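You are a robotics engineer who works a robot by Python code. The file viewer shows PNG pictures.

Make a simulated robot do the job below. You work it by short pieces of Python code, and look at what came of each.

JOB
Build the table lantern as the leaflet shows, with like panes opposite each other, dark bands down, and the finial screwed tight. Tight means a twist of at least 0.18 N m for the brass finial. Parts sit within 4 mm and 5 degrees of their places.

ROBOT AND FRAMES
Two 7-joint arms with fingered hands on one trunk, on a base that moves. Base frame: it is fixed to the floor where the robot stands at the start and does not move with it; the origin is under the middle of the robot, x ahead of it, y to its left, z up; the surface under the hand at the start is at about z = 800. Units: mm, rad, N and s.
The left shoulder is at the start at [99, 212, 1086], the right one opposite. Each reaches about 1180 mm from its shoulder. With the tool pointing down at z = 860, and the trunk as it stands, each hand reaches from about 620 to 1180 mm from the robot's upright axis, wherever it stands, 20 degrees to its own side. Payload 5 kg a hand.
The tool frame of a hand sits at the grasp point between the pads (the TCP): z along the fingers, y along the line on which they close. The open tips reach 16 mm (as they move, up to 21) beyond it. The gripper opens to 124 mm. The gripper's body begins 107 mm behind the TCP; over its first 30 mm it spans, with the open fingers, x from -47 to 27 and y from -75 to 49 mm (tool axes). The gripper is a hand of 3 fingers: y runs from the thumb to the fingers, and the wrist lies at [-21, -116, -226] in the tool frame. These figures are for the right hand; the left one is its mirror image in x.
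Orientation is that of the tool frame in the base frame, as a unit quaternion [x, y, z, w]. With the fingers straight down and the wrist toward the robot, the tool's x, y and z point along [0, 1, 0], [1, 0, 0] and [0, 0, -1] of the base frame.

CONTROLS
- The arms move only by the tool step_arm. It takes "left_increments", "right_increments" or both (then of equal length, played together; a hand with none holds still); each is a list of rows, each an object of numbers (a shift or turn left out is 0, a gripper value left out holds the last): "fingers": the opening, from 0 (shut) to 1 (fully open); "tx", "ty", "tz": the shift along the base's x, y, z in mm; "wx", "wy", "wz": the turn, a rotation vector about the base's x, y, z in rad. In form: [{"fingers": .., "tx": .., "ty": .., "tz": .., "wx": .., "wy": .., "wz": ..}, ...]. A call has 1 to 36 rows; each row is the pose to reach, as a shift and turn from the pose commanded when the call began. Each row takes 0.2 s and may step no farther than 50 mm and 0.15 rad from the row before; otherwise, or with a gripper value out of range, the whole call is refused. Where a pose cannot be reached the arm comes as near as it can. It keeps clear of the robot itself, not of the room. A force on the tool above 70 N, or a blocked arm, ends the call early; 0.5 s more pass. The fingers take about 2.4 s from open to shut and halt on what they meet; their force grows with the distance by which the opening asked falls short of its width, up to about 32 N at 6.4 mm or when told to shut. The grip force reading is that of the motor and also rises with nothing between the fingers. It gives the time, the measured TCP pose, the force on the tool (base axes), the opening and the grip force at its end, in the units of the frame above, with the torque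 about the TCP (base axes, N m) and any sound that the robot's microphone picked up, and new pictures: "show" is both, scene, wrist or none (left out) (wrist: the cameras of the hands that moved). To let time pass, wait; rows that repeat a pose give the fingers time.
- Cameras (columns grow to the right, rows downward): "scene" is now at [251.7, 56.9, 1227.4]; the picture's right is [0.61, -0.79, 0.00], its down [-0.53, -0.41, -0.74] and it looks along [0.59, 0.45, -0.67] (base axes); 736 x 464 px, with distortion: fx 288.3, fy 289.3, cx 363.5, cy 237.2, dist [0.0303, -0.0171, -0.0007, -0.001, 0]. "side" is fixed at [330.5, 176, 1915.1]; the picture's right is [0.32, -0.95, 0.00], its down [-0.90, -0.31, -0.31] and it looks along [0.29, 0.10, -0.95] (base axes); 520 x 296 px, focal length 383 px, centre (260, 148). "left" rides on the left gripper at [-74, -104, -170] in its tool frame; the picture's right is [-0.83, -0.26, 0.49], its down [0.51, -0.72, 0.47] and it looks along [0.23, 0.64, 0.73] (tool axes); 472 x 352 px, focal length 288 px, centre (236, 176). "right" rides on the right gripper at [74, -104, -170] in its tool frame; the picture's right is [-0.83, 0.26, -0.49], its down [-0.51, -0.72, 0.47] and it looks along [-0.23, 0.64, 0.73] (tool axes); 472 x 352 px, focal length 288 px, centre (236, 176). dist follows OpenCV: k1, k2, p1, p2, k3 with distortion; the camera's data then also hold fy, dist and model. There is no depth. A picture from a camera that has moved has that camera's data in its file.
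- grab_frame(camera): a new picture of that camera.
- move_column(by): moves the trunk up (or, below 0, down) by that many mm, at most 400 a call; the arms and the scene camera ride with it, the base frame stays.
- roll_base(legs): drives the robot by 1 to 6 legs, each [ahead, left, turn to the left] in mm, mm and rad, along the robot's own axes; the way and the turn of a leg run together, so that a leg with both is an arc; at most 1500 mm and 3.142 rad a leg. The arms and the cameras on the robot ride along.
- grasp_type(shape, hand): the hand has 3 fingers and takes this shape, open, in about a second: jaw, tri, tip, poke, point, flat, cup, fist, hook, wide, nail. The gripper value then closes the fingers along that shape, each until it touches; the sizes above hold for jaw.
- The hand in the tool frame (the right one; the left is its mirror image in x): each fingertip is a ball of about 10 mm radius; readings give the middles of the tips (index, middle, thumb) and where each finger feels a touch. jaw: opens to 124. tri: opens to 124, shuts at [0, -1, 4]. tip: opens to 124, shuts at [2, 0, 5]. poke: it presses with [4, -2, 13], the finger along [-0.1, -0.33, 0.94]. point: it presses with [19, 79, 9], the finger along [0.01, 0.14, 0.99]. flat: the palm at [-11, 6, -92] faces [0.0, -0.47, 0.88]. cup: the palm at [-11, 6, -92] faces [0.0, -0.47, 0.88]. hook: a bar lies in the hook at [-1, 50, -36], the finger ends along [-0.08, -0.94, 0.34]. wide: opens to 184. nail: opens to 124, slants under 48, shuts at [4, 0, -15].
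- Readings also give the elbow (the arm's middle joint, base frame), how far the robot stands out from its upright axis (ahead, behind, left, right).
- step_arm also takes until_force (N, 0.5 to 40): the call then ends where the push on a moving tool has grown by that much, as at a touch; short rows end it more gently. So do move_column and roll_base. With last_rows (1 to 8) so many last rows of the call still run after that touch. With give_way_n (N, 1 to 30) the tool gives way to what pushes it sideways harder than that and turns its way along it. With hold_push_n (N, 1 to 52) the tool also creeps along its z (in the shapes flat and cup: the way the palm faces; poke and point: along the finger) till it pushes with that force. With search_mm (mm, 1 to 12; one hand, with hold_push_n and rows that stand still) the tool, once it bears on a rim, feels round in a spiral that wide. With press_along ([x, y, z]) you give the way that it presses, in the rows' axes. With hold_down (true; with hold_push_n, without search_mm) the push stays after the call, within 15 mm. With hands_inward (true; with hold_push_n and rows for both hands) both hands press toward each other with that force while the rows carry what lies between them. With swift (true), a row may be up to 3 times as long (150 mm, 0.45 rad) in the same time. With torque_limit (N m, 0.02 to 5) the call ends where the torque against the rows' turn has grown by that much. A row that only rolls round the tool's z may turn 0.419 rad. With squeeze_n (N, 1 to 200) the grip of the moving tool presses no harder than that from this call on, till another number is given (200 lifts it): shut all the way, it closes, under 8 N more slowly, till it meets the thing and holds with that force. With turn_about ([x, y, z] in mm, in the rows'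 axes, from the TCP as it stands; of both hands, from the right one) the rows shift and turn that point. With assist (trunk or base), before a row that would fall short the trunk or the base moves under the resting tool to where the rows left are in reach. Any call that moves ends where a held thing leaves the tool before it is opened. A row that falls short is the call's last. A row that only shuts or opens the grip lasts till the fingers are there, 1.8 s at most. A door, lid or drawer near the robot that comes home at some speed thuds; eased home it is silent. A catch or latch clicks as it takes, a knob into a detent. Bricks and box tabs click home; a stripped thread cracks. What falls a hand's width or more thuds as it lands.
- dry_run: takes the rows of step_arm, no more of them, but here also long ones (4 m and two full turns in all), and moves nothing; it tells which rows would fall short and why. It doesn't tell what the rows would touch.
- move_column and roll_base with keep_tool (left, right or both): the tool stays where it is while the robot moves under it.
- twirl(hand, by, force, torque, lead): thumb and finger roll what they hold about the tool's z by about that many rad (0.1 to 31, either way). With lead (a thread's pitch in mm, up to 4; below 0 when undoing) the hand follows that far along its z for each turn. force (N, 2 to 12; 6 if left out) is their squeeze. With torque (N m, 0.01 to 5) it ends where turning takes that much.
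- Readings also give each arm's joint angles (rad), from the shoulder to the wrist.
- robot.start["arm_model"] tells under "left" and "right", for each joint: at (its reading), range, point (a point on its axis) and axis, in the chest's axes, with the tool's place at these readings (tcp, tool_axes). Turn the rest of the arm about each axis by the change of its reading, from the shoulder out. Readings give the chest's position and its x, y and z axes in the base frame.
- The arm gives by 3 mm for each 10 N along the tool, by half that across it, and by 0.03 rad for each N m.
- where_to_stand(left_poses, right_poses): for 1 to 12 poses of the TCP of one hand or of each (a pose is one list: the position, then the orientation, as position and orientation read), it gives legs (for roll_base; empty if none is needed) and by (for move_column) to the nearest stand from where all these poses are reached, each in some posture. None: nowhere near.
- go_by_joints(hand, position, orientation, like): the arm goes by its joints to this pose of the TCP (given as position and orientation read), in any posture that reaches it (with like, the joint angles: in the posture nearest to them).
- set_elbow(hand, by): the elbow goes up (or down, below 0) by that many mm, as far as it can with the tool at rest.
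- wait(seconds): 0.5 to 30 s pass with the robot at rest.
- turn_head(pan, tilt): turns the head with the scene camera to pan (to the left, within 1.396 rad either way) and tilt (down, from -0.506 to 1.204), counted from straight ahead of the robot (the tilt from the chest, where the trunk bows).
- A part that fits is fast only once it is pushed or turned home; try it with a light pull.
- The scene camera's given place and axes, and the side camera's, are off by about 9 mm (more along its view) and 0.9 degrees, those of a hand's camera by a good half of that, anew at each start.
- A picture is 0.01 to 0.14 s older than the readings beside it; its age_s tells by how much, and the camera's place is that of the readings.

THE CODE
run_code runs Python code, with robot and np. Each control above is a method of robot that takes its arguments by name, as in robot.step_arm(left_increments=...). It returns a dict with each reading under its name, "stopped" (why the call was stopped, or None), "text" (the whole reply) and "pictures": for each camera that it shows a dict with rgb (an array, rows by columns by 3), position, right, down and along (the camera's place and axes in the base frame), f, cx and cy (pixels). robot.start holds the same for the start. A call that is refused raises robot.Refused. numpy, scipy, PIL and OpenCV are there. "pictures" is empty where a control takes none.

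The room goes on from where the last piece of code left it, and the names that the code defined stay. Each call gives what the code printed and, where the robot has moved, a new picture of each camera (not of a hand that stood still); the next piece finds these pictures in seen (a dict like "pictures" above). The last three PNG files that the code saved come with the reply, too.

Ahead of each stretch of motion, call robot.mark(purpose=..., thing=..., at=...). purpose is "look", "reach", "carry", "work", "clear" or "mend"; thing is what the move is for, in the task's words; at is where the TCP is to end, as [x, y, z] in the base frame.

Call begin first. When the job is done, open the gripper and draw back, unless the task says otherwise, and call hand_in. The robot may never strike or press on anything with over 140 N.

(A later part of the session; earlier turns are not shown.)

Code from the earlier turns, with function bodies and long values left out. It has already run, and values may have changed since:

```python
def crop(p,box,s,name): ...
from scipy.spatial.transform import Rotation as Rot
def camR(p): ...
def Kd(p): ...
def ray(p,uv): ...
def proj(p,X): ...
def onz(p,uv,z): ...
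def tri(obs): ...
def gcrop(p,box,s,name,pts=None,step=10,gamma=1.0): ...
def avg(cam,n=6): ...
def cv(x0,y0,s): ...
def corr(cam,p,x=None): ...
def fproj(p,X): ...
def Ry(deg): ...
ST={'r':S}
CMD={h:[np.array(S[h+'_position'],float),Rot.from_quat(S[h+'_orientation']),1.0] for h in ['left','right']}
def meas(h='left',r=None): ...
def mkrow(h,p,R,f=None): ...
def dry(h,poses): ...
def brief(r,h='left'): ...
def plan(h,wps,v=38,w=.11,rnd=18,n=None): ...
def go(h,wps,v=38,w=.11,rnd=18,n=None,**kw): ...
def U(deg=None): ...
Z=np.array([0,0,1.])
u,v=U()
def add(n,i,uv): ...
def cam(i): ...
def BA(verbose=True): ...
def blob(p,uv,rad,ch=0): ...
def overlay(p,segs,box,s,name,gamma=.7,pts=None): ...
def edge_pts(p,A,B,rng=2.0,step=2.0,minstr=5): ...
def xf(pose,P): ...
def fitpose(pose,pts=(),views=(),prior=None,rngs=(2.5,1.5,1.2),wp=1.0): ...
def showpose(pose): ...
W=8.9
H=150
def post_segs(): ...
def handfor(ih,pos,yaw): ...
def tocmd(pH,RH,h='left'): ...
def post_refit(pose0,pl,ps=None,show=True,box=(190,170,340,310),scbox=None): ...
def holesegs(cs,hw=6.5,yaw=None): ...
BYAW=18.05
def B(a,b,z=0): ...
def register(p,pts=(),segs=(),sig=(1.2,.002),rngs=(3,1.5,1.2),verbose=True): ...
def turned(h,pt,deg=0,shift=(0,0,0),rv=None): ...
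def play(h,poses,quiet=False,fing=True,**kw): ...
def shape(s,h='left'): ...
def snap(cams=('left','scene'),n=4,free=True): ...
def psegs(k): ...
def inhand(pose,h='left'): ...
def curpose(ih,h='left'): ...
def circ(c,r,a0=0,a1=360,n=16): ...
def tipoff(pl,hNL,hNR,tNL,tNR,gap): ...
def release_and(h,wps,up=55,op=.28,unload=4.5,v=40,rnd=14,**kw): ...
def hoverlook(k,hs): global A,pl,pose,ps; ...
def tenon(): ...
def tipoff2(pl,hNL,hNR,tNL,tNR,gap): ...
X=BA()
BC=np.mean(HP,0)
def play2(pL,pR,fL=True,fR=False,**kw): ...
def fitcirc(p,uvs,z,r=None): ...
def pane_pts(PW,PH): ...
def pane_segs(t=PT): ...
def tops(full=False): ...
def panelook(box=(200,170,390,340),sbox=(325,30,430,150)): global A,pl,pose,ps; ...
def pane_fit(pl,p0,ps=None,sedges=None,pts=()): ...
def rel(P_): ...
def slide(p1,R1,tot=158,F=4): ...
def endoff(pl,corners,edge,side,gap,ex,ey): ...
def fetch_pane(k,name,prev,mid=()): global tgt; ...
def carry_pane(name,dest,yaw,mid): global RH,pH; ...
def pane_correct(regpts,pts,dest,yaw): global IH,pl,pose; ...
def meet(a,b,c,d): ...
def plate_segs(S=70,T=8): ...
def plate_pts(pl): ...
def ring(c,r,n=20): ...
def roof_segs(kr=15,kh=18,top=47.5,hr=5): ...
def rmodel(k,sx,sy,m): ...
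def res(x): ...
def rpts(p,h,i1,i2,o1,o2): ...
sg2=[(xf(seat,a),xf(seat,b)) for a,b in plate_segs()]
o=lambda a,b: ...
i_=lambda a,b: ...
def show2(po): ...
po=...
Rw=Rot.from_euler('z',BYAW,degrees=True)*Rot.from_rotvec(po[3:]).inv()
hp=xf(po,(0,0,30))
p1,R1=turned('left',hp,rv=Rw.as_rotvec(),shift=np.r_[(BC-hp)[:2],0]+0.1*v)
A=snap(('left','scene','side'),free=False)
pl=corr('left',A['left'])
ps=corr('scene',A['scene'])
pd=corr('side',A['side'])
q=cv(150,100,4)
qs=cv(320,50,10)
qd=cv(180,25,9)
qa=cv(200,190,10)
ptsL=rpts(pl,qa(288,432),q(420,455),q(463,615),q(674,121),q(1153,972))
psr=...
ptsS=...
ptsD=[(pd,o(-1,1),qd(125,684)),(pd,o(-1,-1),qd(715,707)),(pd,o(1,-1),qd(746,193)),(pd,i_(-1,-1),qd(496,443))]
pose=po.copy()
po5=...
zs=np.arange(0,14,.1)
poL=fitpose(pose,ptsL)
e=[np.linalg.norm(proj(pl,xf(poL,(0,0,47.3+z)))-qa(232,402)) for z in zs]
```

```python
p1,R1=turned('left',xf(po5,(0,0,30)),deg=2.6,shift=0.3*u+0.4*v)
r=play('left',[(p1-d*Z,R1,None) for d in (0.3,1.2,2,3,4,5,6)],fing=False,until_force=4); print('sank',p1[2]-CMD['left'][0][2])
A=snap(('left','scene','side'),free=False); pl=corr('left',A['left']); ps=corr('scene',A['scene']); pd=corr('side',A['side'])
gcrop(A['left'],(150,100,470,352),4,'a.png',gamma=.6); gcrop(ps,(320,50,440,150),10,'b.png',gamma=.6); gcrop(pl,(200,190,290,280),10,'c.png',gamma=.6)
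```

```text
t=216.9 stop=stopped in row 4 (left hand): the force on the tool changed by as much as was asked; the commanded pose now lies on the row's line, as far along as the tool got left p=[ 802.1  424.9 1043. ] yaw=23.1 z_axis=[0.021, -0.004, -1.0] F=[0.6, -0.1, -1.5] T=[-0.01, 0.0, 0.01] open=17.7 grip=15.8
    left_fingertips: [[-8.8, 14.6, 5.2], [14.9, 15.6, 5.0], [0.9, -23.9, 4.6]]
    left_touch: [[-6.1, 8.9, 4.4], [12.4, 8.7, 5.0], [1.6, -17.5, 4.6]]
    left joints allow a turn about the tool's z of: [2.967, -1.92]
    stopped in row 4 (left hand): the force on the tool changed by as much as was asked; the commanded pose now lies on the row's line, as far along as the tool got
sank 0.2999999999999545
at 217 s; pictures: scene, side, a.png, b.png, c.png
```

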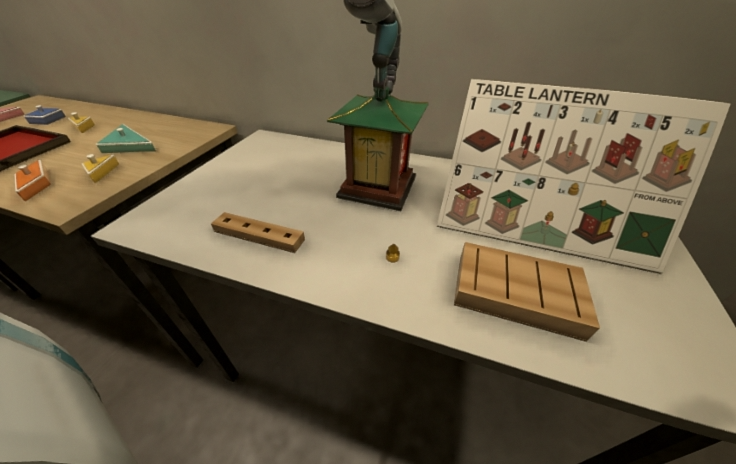

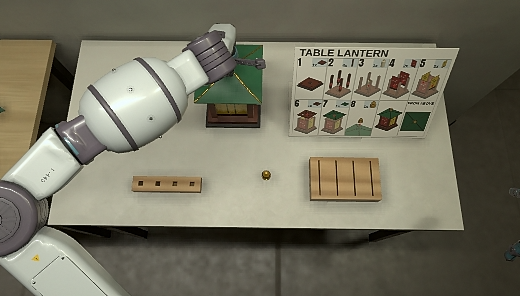

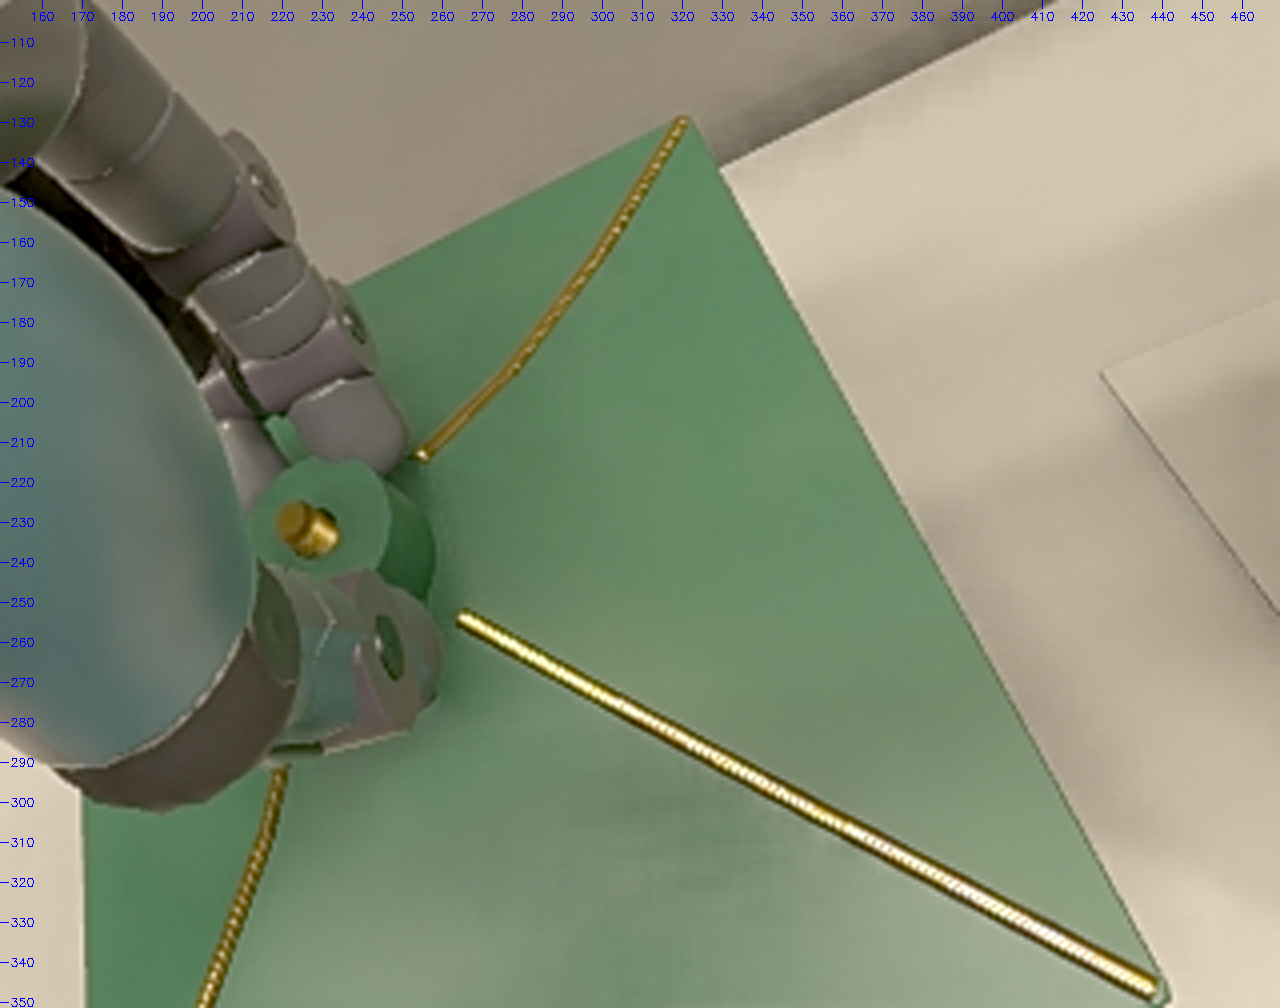

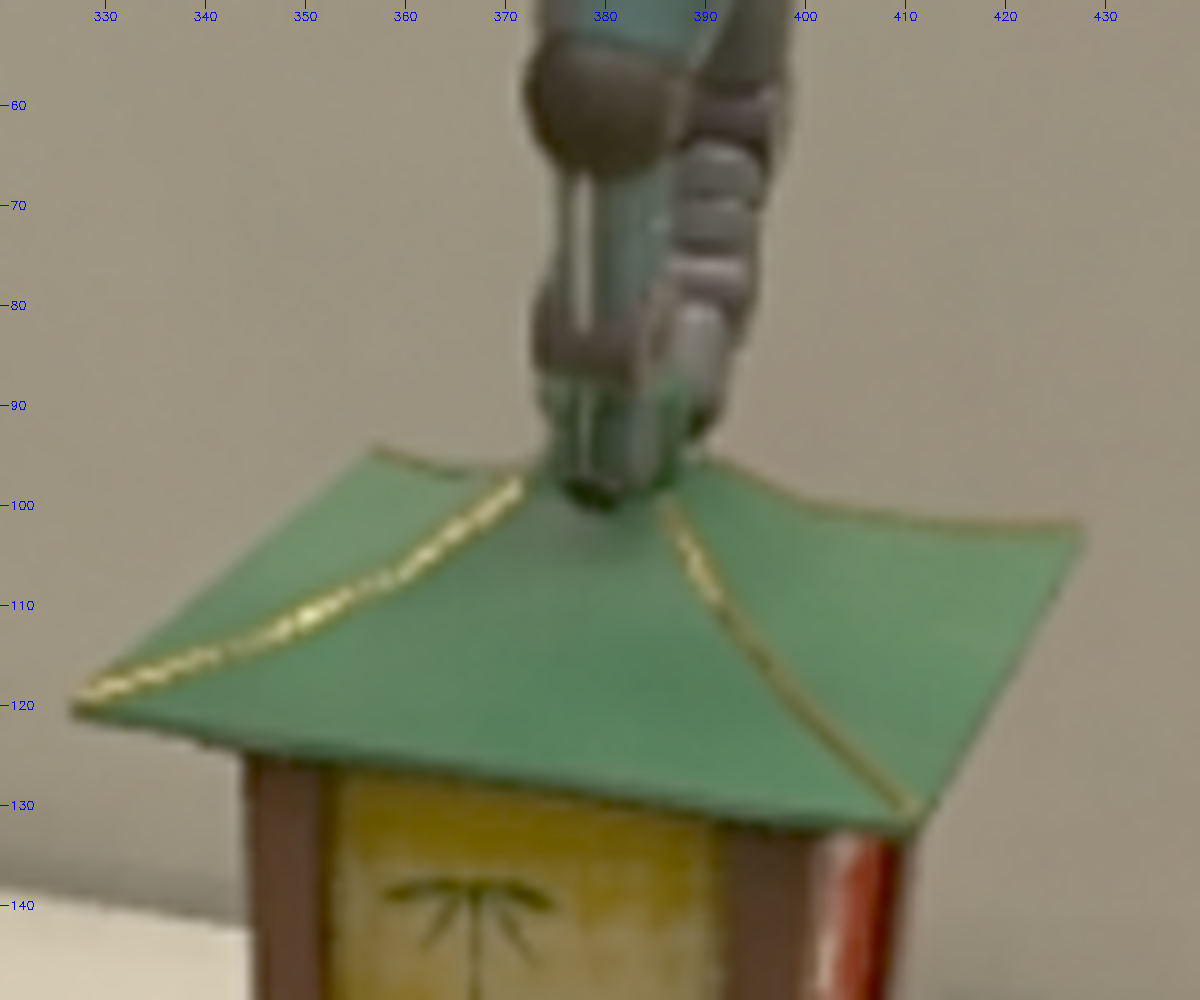

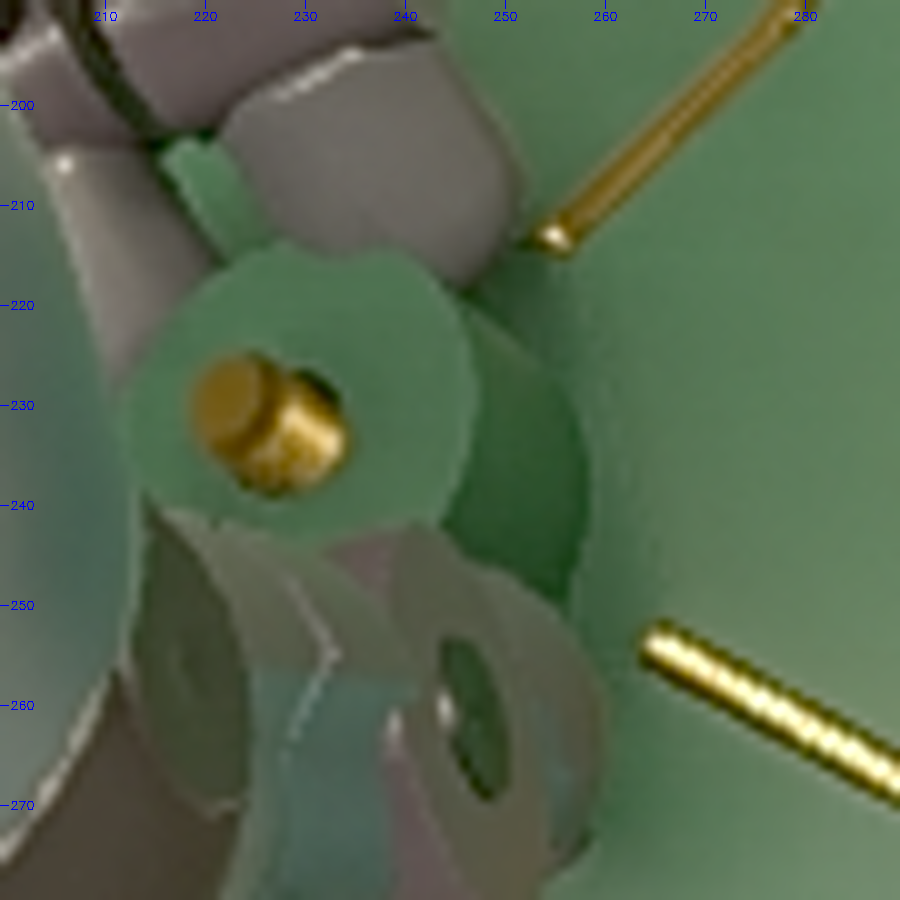

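```python
F0=np.array([607.2,255.0,820])
best=[]
for nm in ['A0','A1','A2','A3','A4','A5','A6','A7','A8','A9','A10','A11','A12','A13','A14','A15','A16','A17']:
    Ak=globals()[nm]
    for c in ('left','right'):
        if c in Ak:
            p=corr(c,Ak[c]); w=proj(p,F0); d=F0-p['position']
            if 10<w[0]<462 and 10<w[1]<342 and d@p['along']>0: print(nm,c,w.round(0),np.linalg.norm(d).round(0),np.degrees(np.arcsin(-d[2]/np.linalg.norm(d))).round(0)); best.append((np.linalg.norm(d),nm,c,w))
best.sort(key=lambda t:t[0])
for (d,nm,c,w),fn in zip(best[:2],('a.png','b.png')):
    x,y=int(w[0]),int(w[1]); print(nm,(x-25,y-25)); gcrop(globals()[nm][c],(max(x-25,0),max(y-25,0),min(x+25,472),min(y+25,352)),18,fn,gamma=.6)
gcrop(ps,(375,235,410,270),24,'c.png',gamma=.6)
```

```text
A12 left [214. 115.] 526.0 35.0
A12 (189, 89)
at 217 s; pictures: a.png, c.png
```

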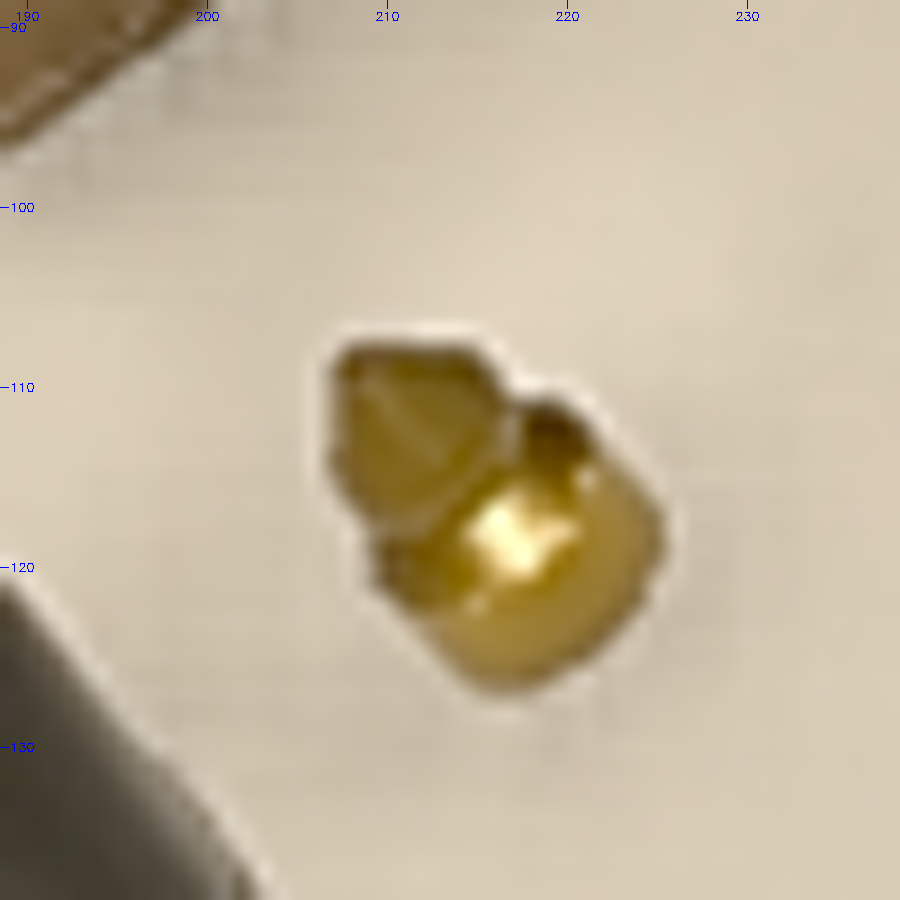

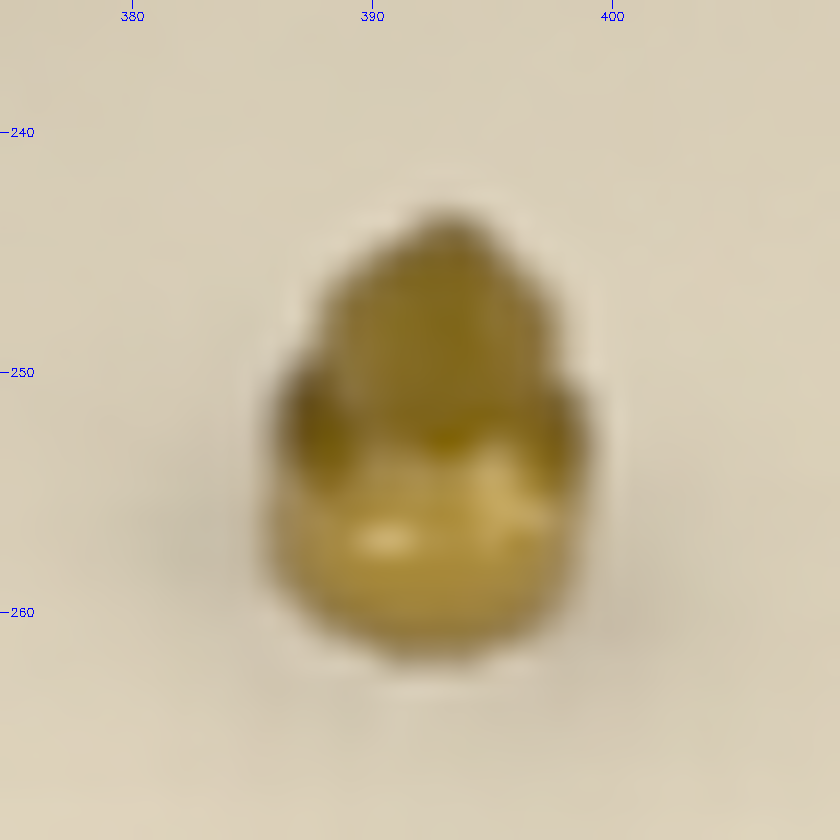

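```python
def fin_segs(R=13,h=14,rb=9.5,hb=26,ht=38):
    return ring((0,0,0),R)+ring((0,0,h),R)+ring((0,0,hb),rb)+[((0,0,0),(0,0,ht))]
fpose=np.r_[607.2,255.0,802,0,0,0]
sg=[(xf(fpose,a),xf(fpose,b)) for a,b in fin_segs()]
overlay(cam('l12'),sg,(189,89,239,139),18,'a.png',gamma=.6); overlay(ps,sg,(375,235,410,270),24,'c.png',gamma=.6); overlay(pd,sg,(251,160,281,190),24,'b.png',gamma=.6)
```

```text
at 217 s; pictures: a.png, c.png, b.png
```

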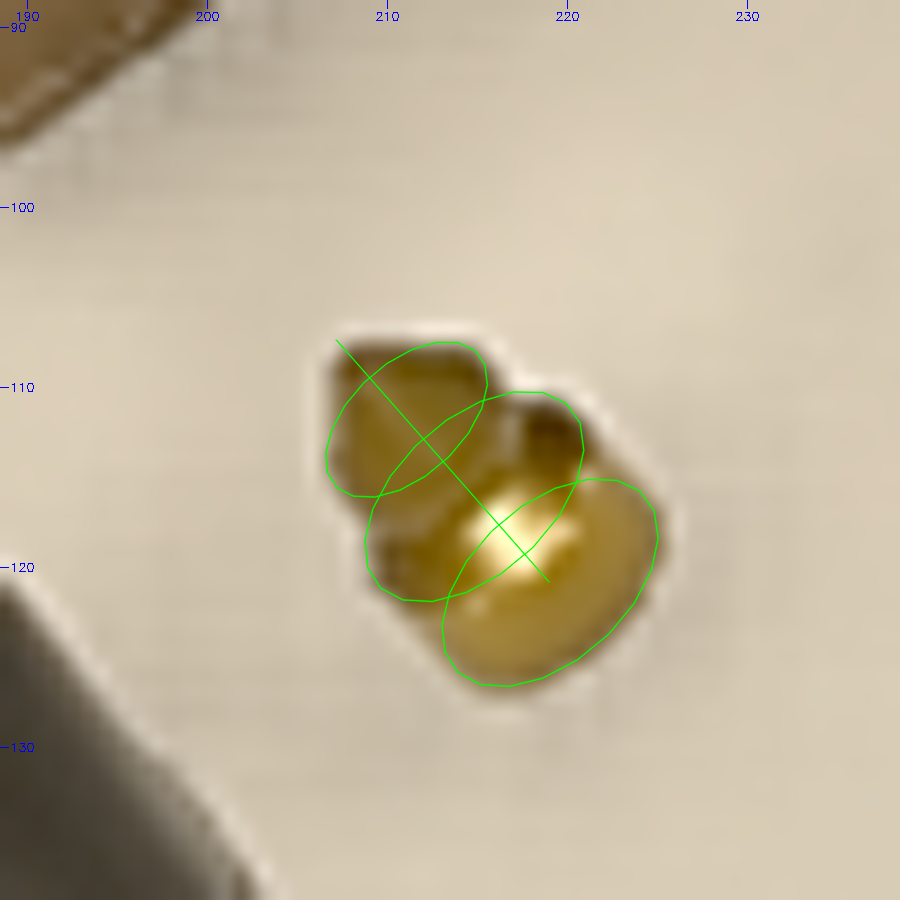

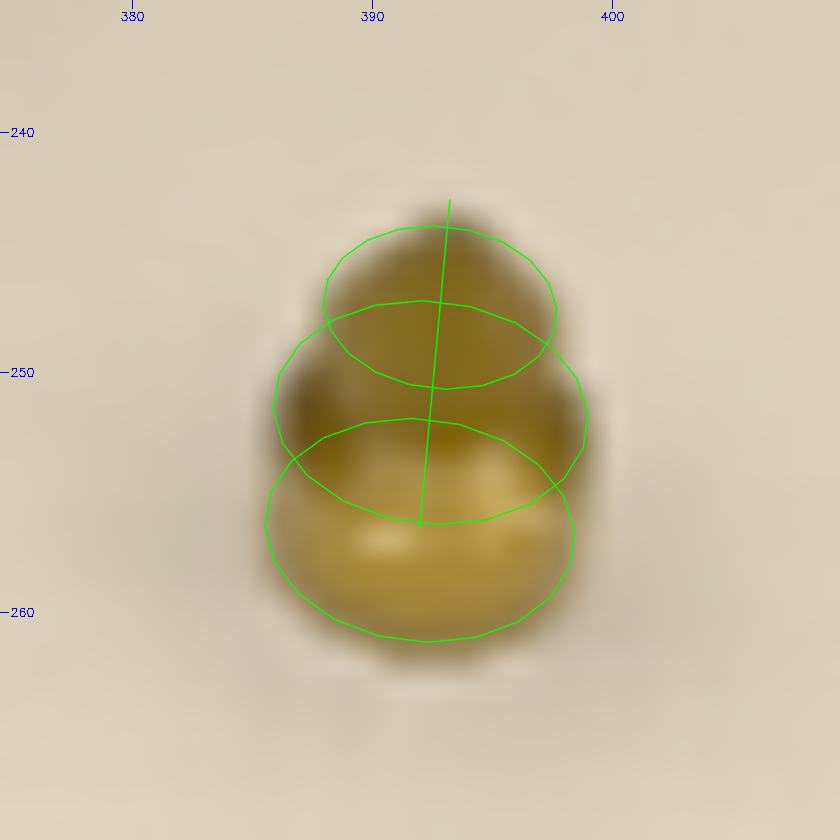

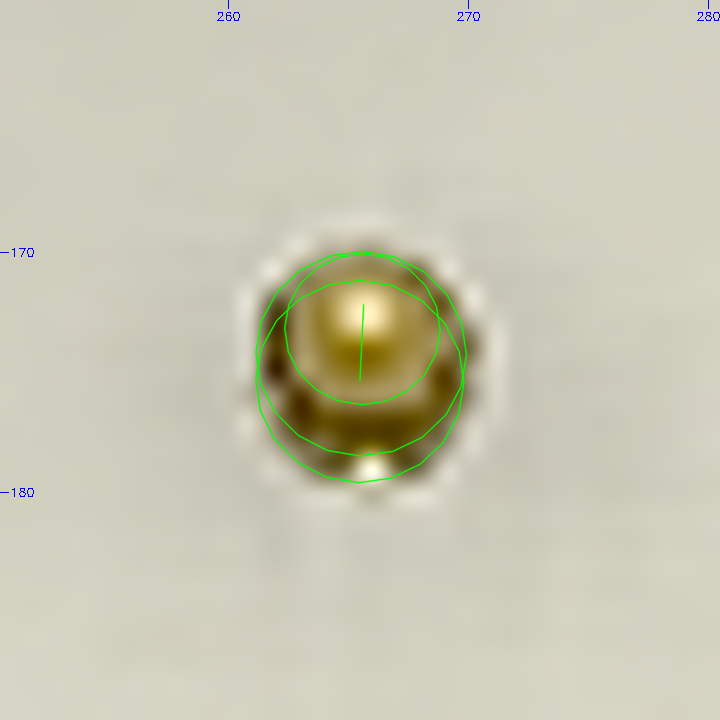

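```python
pc=CMD['left'][0].copy(); Rc=CMD['left'][1]
Rg=Ry(18); pg=np.array([607.2,255.0,817.5])-Rg.apply([-1,-1,0])
robot.mark(purpose='clear',thing='roof',at=[float(x) for x in pc+35*Z])
r=play('left',[(pc,Rc,.34),(pc+6*Z,Rc,.36),(pc+22*Z,Rc,.38),(pc+36*Z,Rc,.4)],quiet=True); print(r['stopped'])
robot.mark(purpose='reach',thing='finial',at=[float(x) for x in pg])
r=go('left',[(np.array([770,397,1092.]),Ry(21),.45),(np.array([640,283,1060.]),Rg,.6),(pg+np.array([0,0,140]),Rg,.8),(pg+55*Z,Rg,.9)],v=42,quiet=True); print(r['stopped'])
r=shape('tip')
A=snap(('left','scene','side')); pl=corr('left',A['left']); ps=corr('scene',A['scene']); pd=corr('side',A['side']); A19=A
fpose=np.r_[607.2,255.0,801.5,0,0,0]
overlay(pl,[(xf(fpose,a),xf(fpose,b)) for a,b in fin_segs()],(230,205,310,285),12,'a.png',gamma=.6)
gcrop(ps,(320,60,440,150),10,'b.png',gamma=.6); gcrop(pd,(180,25,290,135),9,'c.png',gamma=.6)
```

```text
None
None
t=222.9 stop=None left p=[606.8 255.8 871.6] yaw=18.1 z_axis=[0.003, 0.0, -1.0] F=[0.1, -0.3, 0.1] T=[-0.03, 0.04, 0.02] open=119.1 grip=0.0
    left_fingertips: [[-1.8, 68.9, 4.0], [13.3, -4.5, -50.7], [-0.6, -73.6, 1.2]]
at 223 s; pictures: scene, left, side, a.png, b.png, c.png
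```

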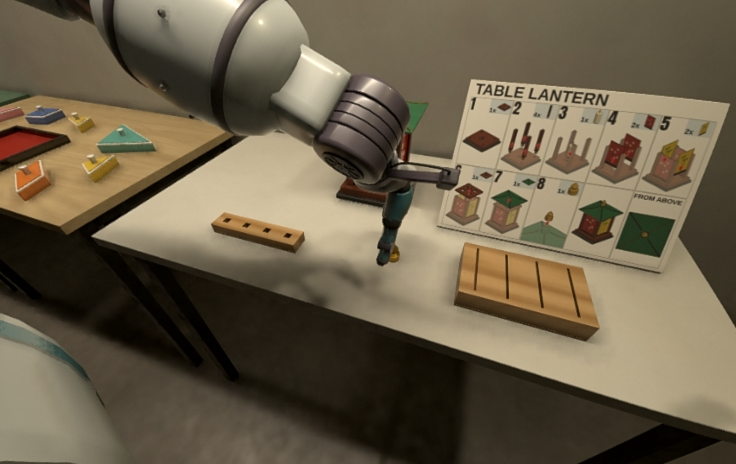

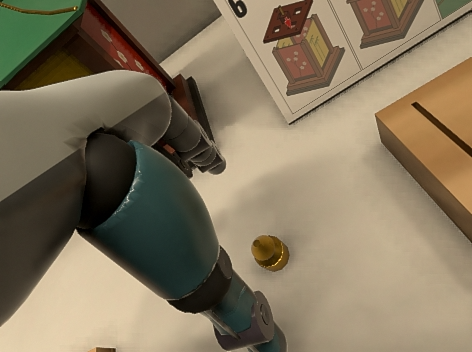

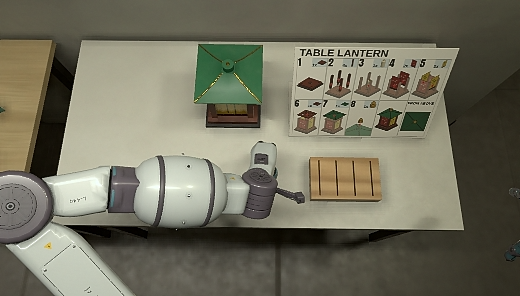

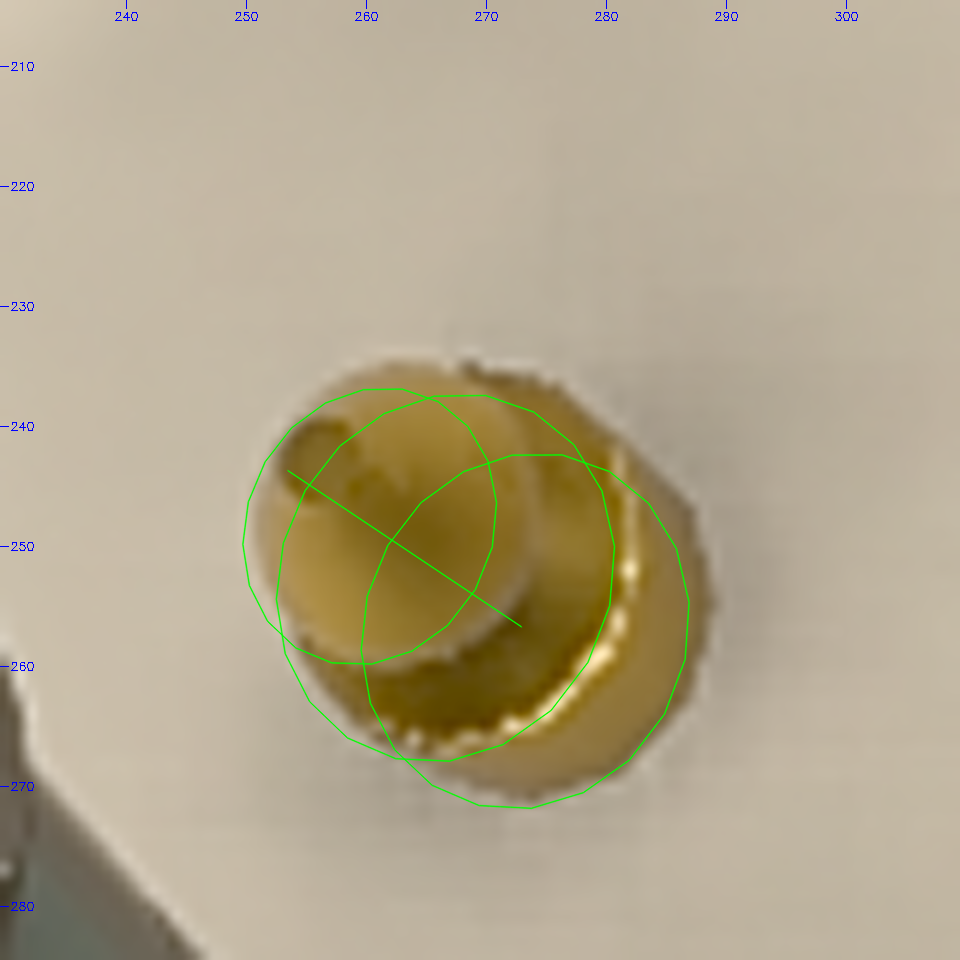

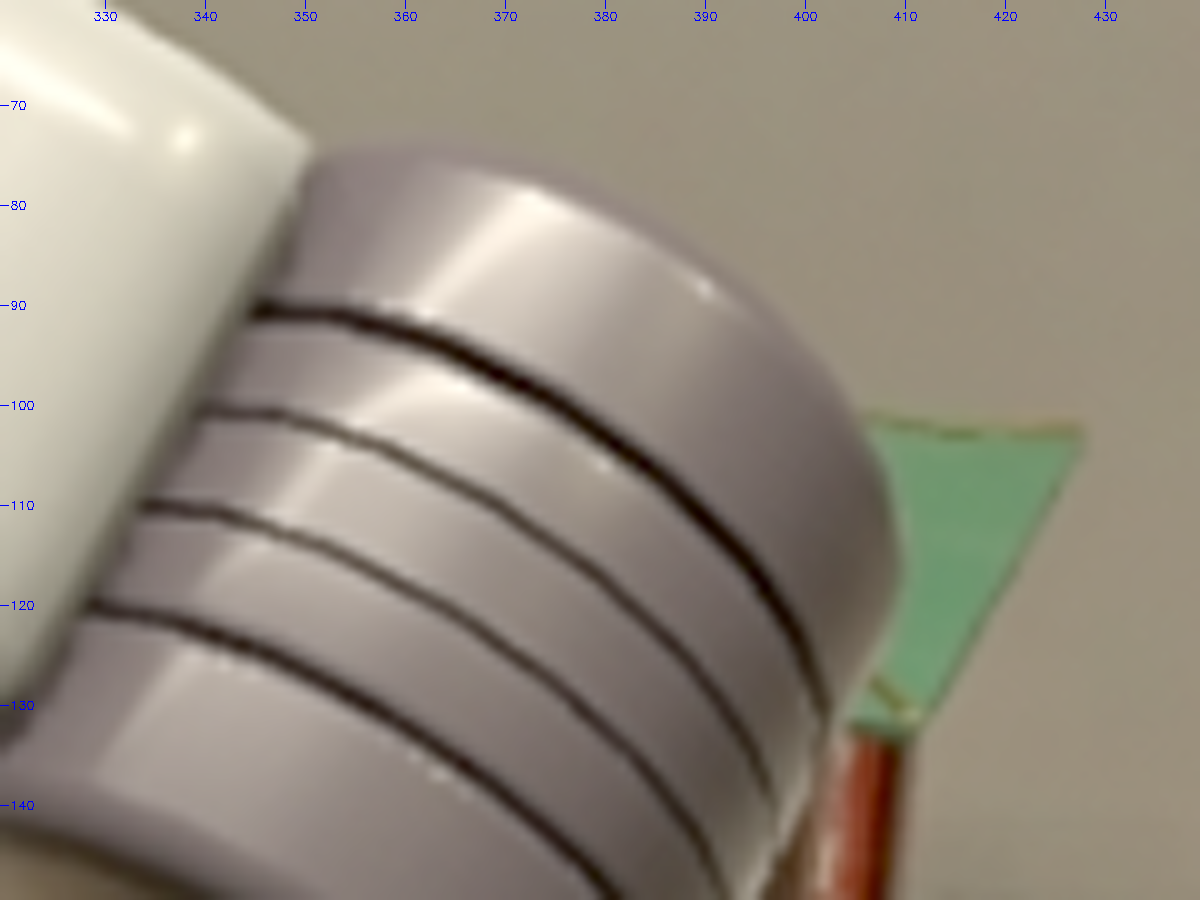

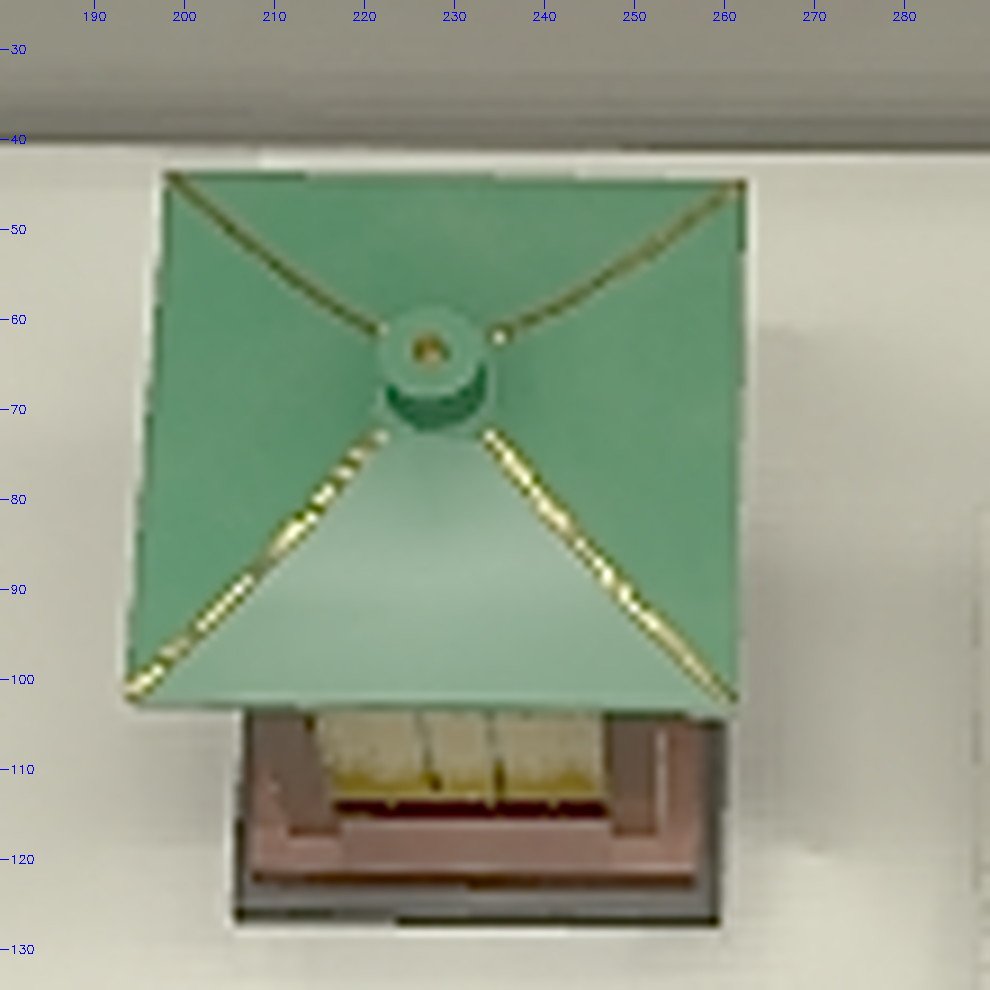

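```python
qa=cv(230,205,12)
fc=onz(pl,qa(540,611),801.5); print(fc)
fpose[:2]=fc[:2]
overlay(pl,[(xf(fpose,a),xf(fpose,b)) for a,b in fin_segs(h=13.5,hb=24,ht=36)],(230,205,310,285),12,'a.png',gamma=.6)
pg=np.r_[(fc[:2]*.7+np.array([607.2,255])*.3),816.5]-Rg.apply([-0.5,-1,0])
robot.mark(purpose='reach',thing='finial',at=[float(x) for x in pg])
r=play('left',[(pg+50*Z,Rg,.9),(pg+41*Z,Rg,.8),(pg+32*Z,Rg,.7),(pg+23*Z,Rg,.6),(pg+15*Z,Rg,.5),(pg+9*Z,Rg,.42),(pg+5*Z,Rg,.36)],quiet=True); print(r['stopped'])
r=play('left',[(pg+d*Z,Rg,None) for d in (3,1.5,0,-1,-2)],fing=False,until_force=2)
A=snap(free=False); pl=corr('left',A['left'])
overlay(pl,[(xf(fpose,a),xf(fpose,b)) for a,b in fin_segs(h=13.5,hb=24,ht=36)],(190,170,300,300),8,'b.png',gamma=.6)
```

```text
[608.12 253.44 801.5 ]
None
t=226.3 stop=stopped in row 5 (left hand): the force on the tool changed by as much as was asked; the commanded pose now lies on the row's line, as far along as the tool got left p=[608.1 254.8 816.4] yaw=18.1 z_axis=[0.003, 0.0, -1.0] F=[0.0, 0.6, 0.5] T=[-0.01, -0.03, 0.02] open=42.4 grip=0.1
    left_fingertips: [[-1.0, 31.8, 5.0], [13.4, -5.4, -56.6], [-0.2, -33.1, 4.3]]
    left_touch: [[-3.7, 34.9, 17.1], -, -]
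    left joints allow a turn about the tool's z of: [1.047, -1.396]
    stopped in row 5 (left hand): the force on the tool changed by as much as was asked; the commanded pose now lies on the row's line, as far along as the tool got
at 226 s; pictures: scene, left, side, a.png, b.png
```

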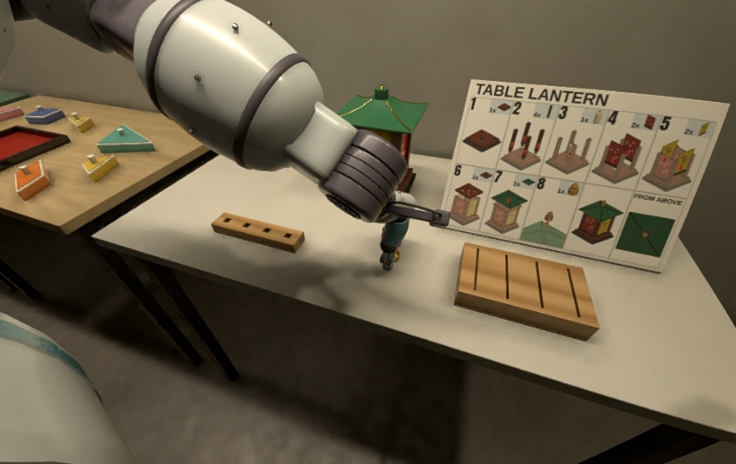

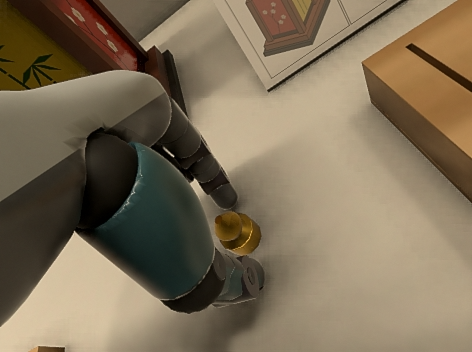

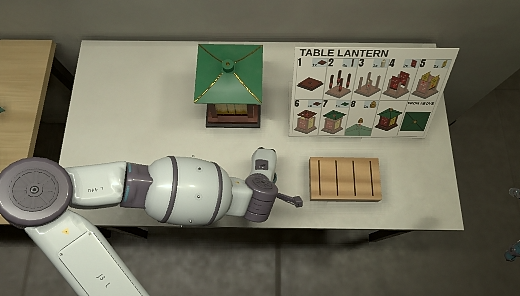

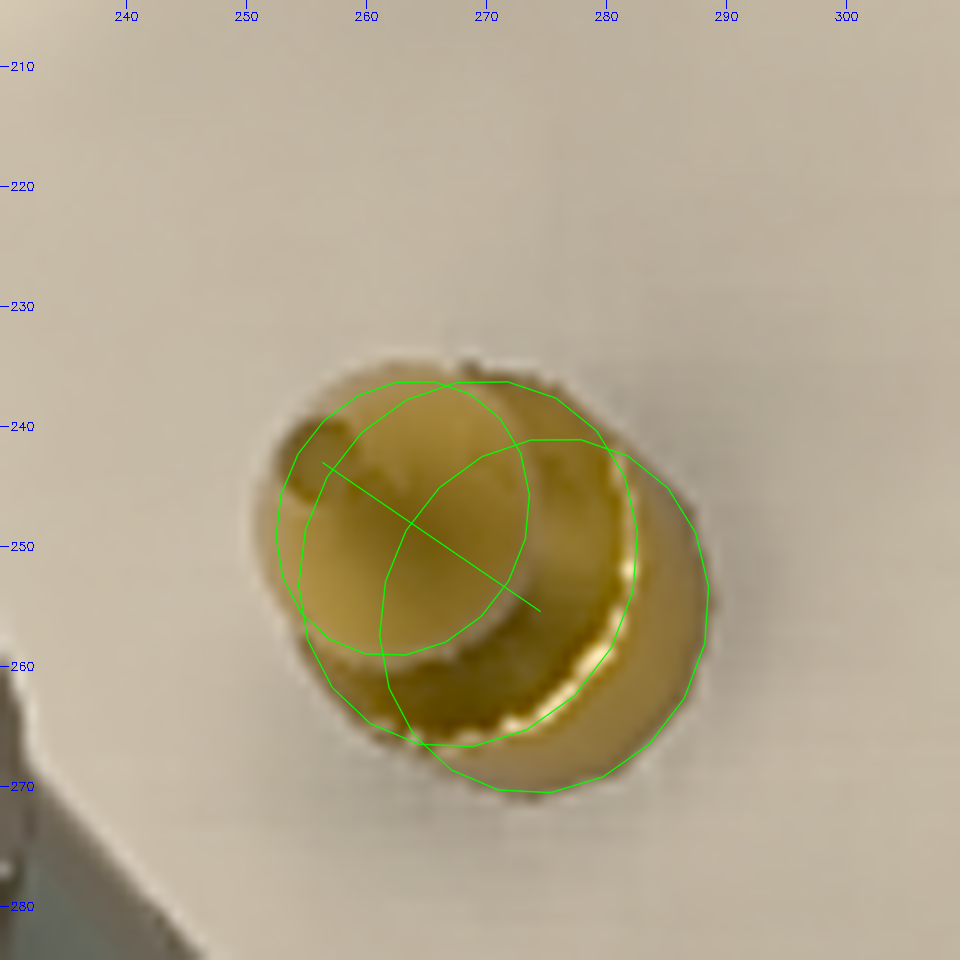

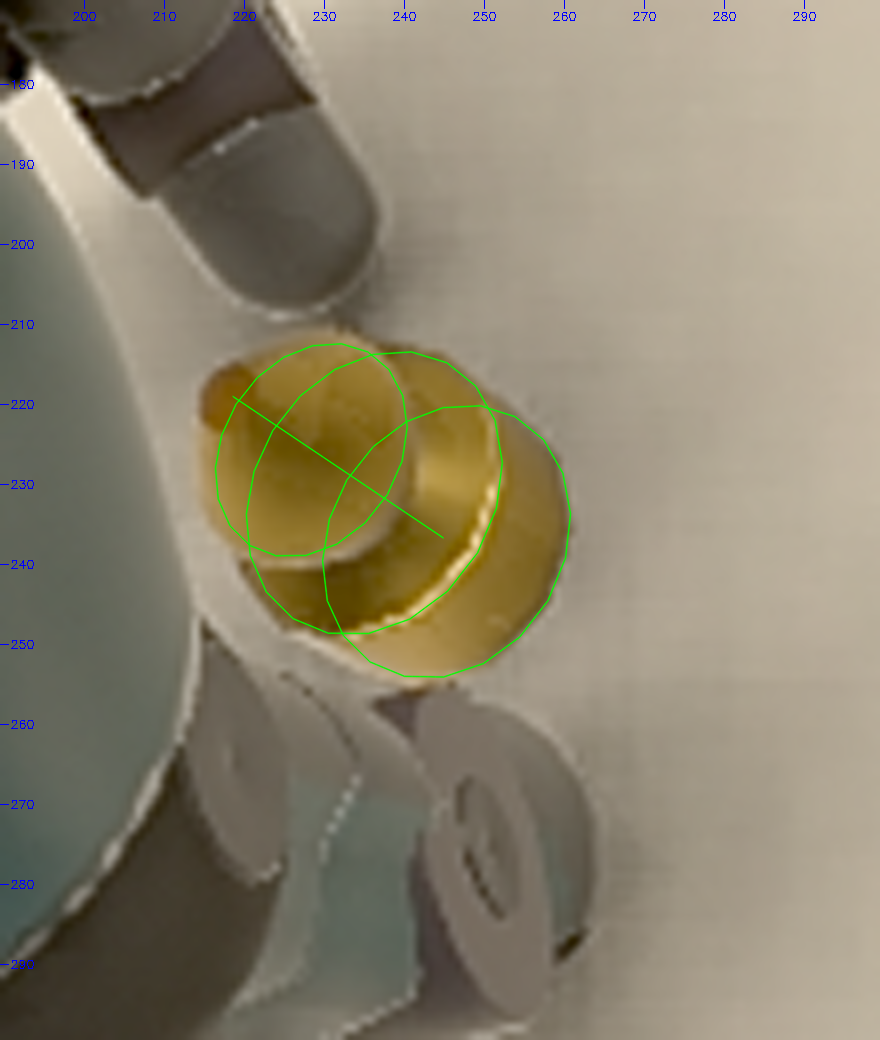

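```python
pc=CMD['left'][0].copy()+0.3*Z; print(pc)
r=play('left',[(pc,Rg,0.)],squeeze_n=9)
A=snap(free=False); pl=corr('left',A['left'])
overlay(pl,[(xf(fpose,a),xf(fpose,b)) for a,b in fin_segs(h=13.5,hb=24,ht=36)],(190,170,300,300),8,'b.png',gamma=.6)
```

```text
[608.64 254.69 816.7 ]
t=228.0 stop=None left p=[607.2 256.3 816.1] yaw=18.1 z_axis=[0.003, 0.0, -1.0] F=[0.3, 0.5, 1.3] T=[0.0, -0.02, 0.0] open=21.9 grip=9.3
    left_fingertips: [[-2.0, 18.8, 4.4], [13.3, -5.3, -64.4], [-0.5, -21.8, 3.3]]
    left_touch: [[-2.8, 13.4, 5.8], -, [0.1, -13.5, 3.1]]
    left joints allow a turn about the tool's z of: [1.047, -1.396]
at 228 s; pictures: scene, left, side, b.png
```

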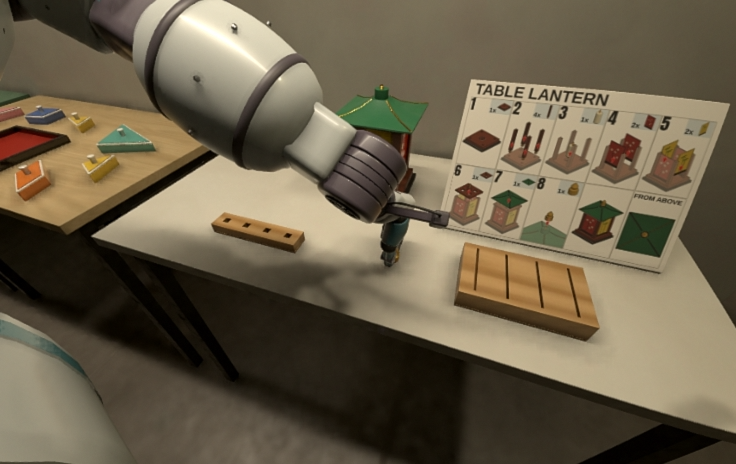

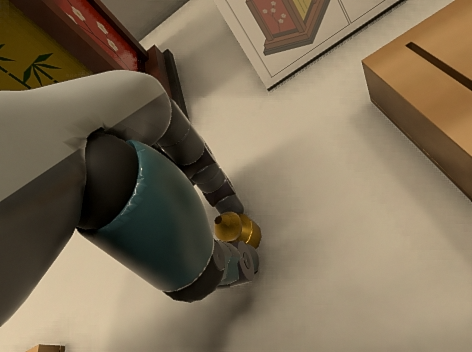

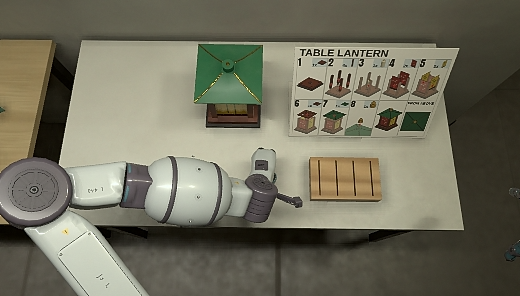

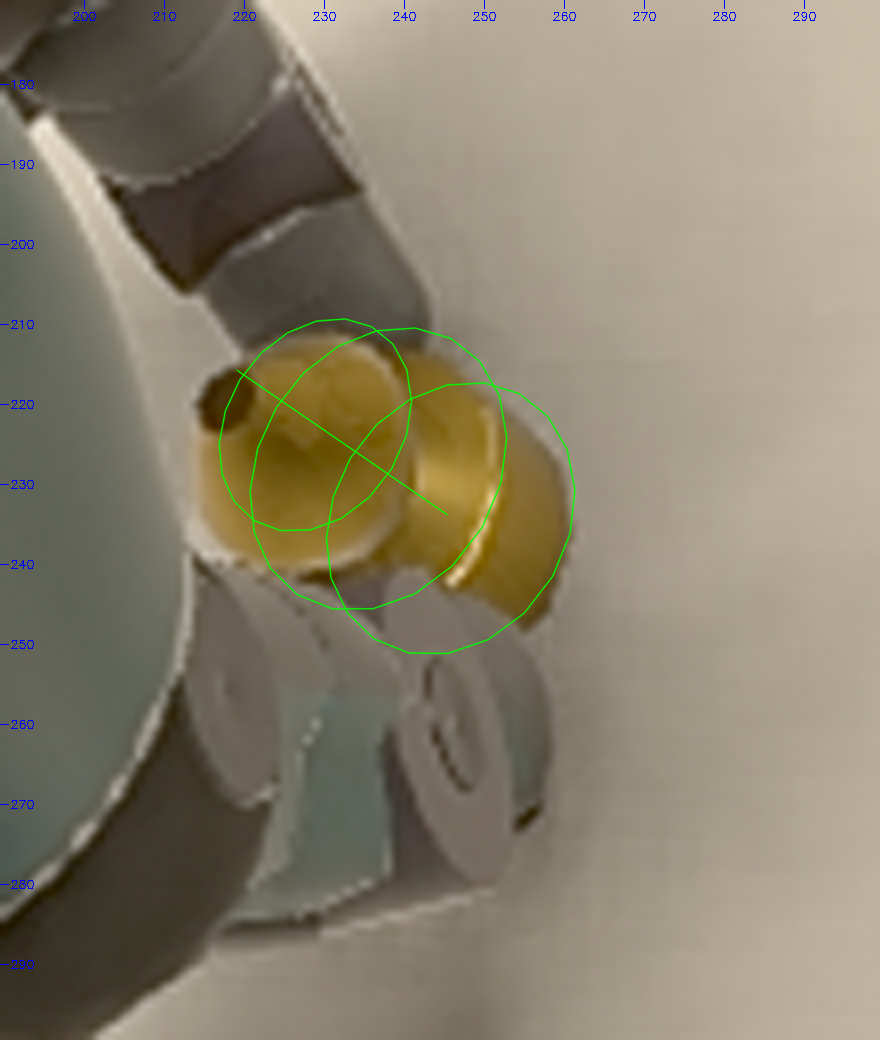

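```python
A20=A
robot.mark(purpose='carry',thing='finial',at=[800,426,1060])
r=play('left',[(pc+d*Z,Rg,None) for d in (3,11,24,34)],fing=False)
A=snap(); pl=corr('left',A['left']); A21=A
f2=fpose.copy(); f2[2]+=34
overlay(pl,[(xf(f2,a),xf(f2,b)) for a,b in fin_segs(h=13.5,hb=24,ht=36)],(190,170,300,300),8,'b.png',gamma=.6)
```

```text
t=229.2 stop=None left p=[607.5 255.8 851.8] yaw=18.1 z_axis=[0.003, -0.002, -1.0] F=[-1.4, -0.1, -0.4] T=[0.04, 0.01, -0.01] open=21.4 grip=8.9
    left_fingertips: [[-2.0, 17.6, 5.6], [11.6, -4.2, -70.2], [-0.5, -21.8, 3.3]]
    left_touch: [[-1.7, 11.2, 4.4], -, [-0.1, -13.6, 3.8]]
    left joints allow a turn about the tool's z of: [1.047, -1.396]
at 229 s; pictures: scene, left, side, b.png
```

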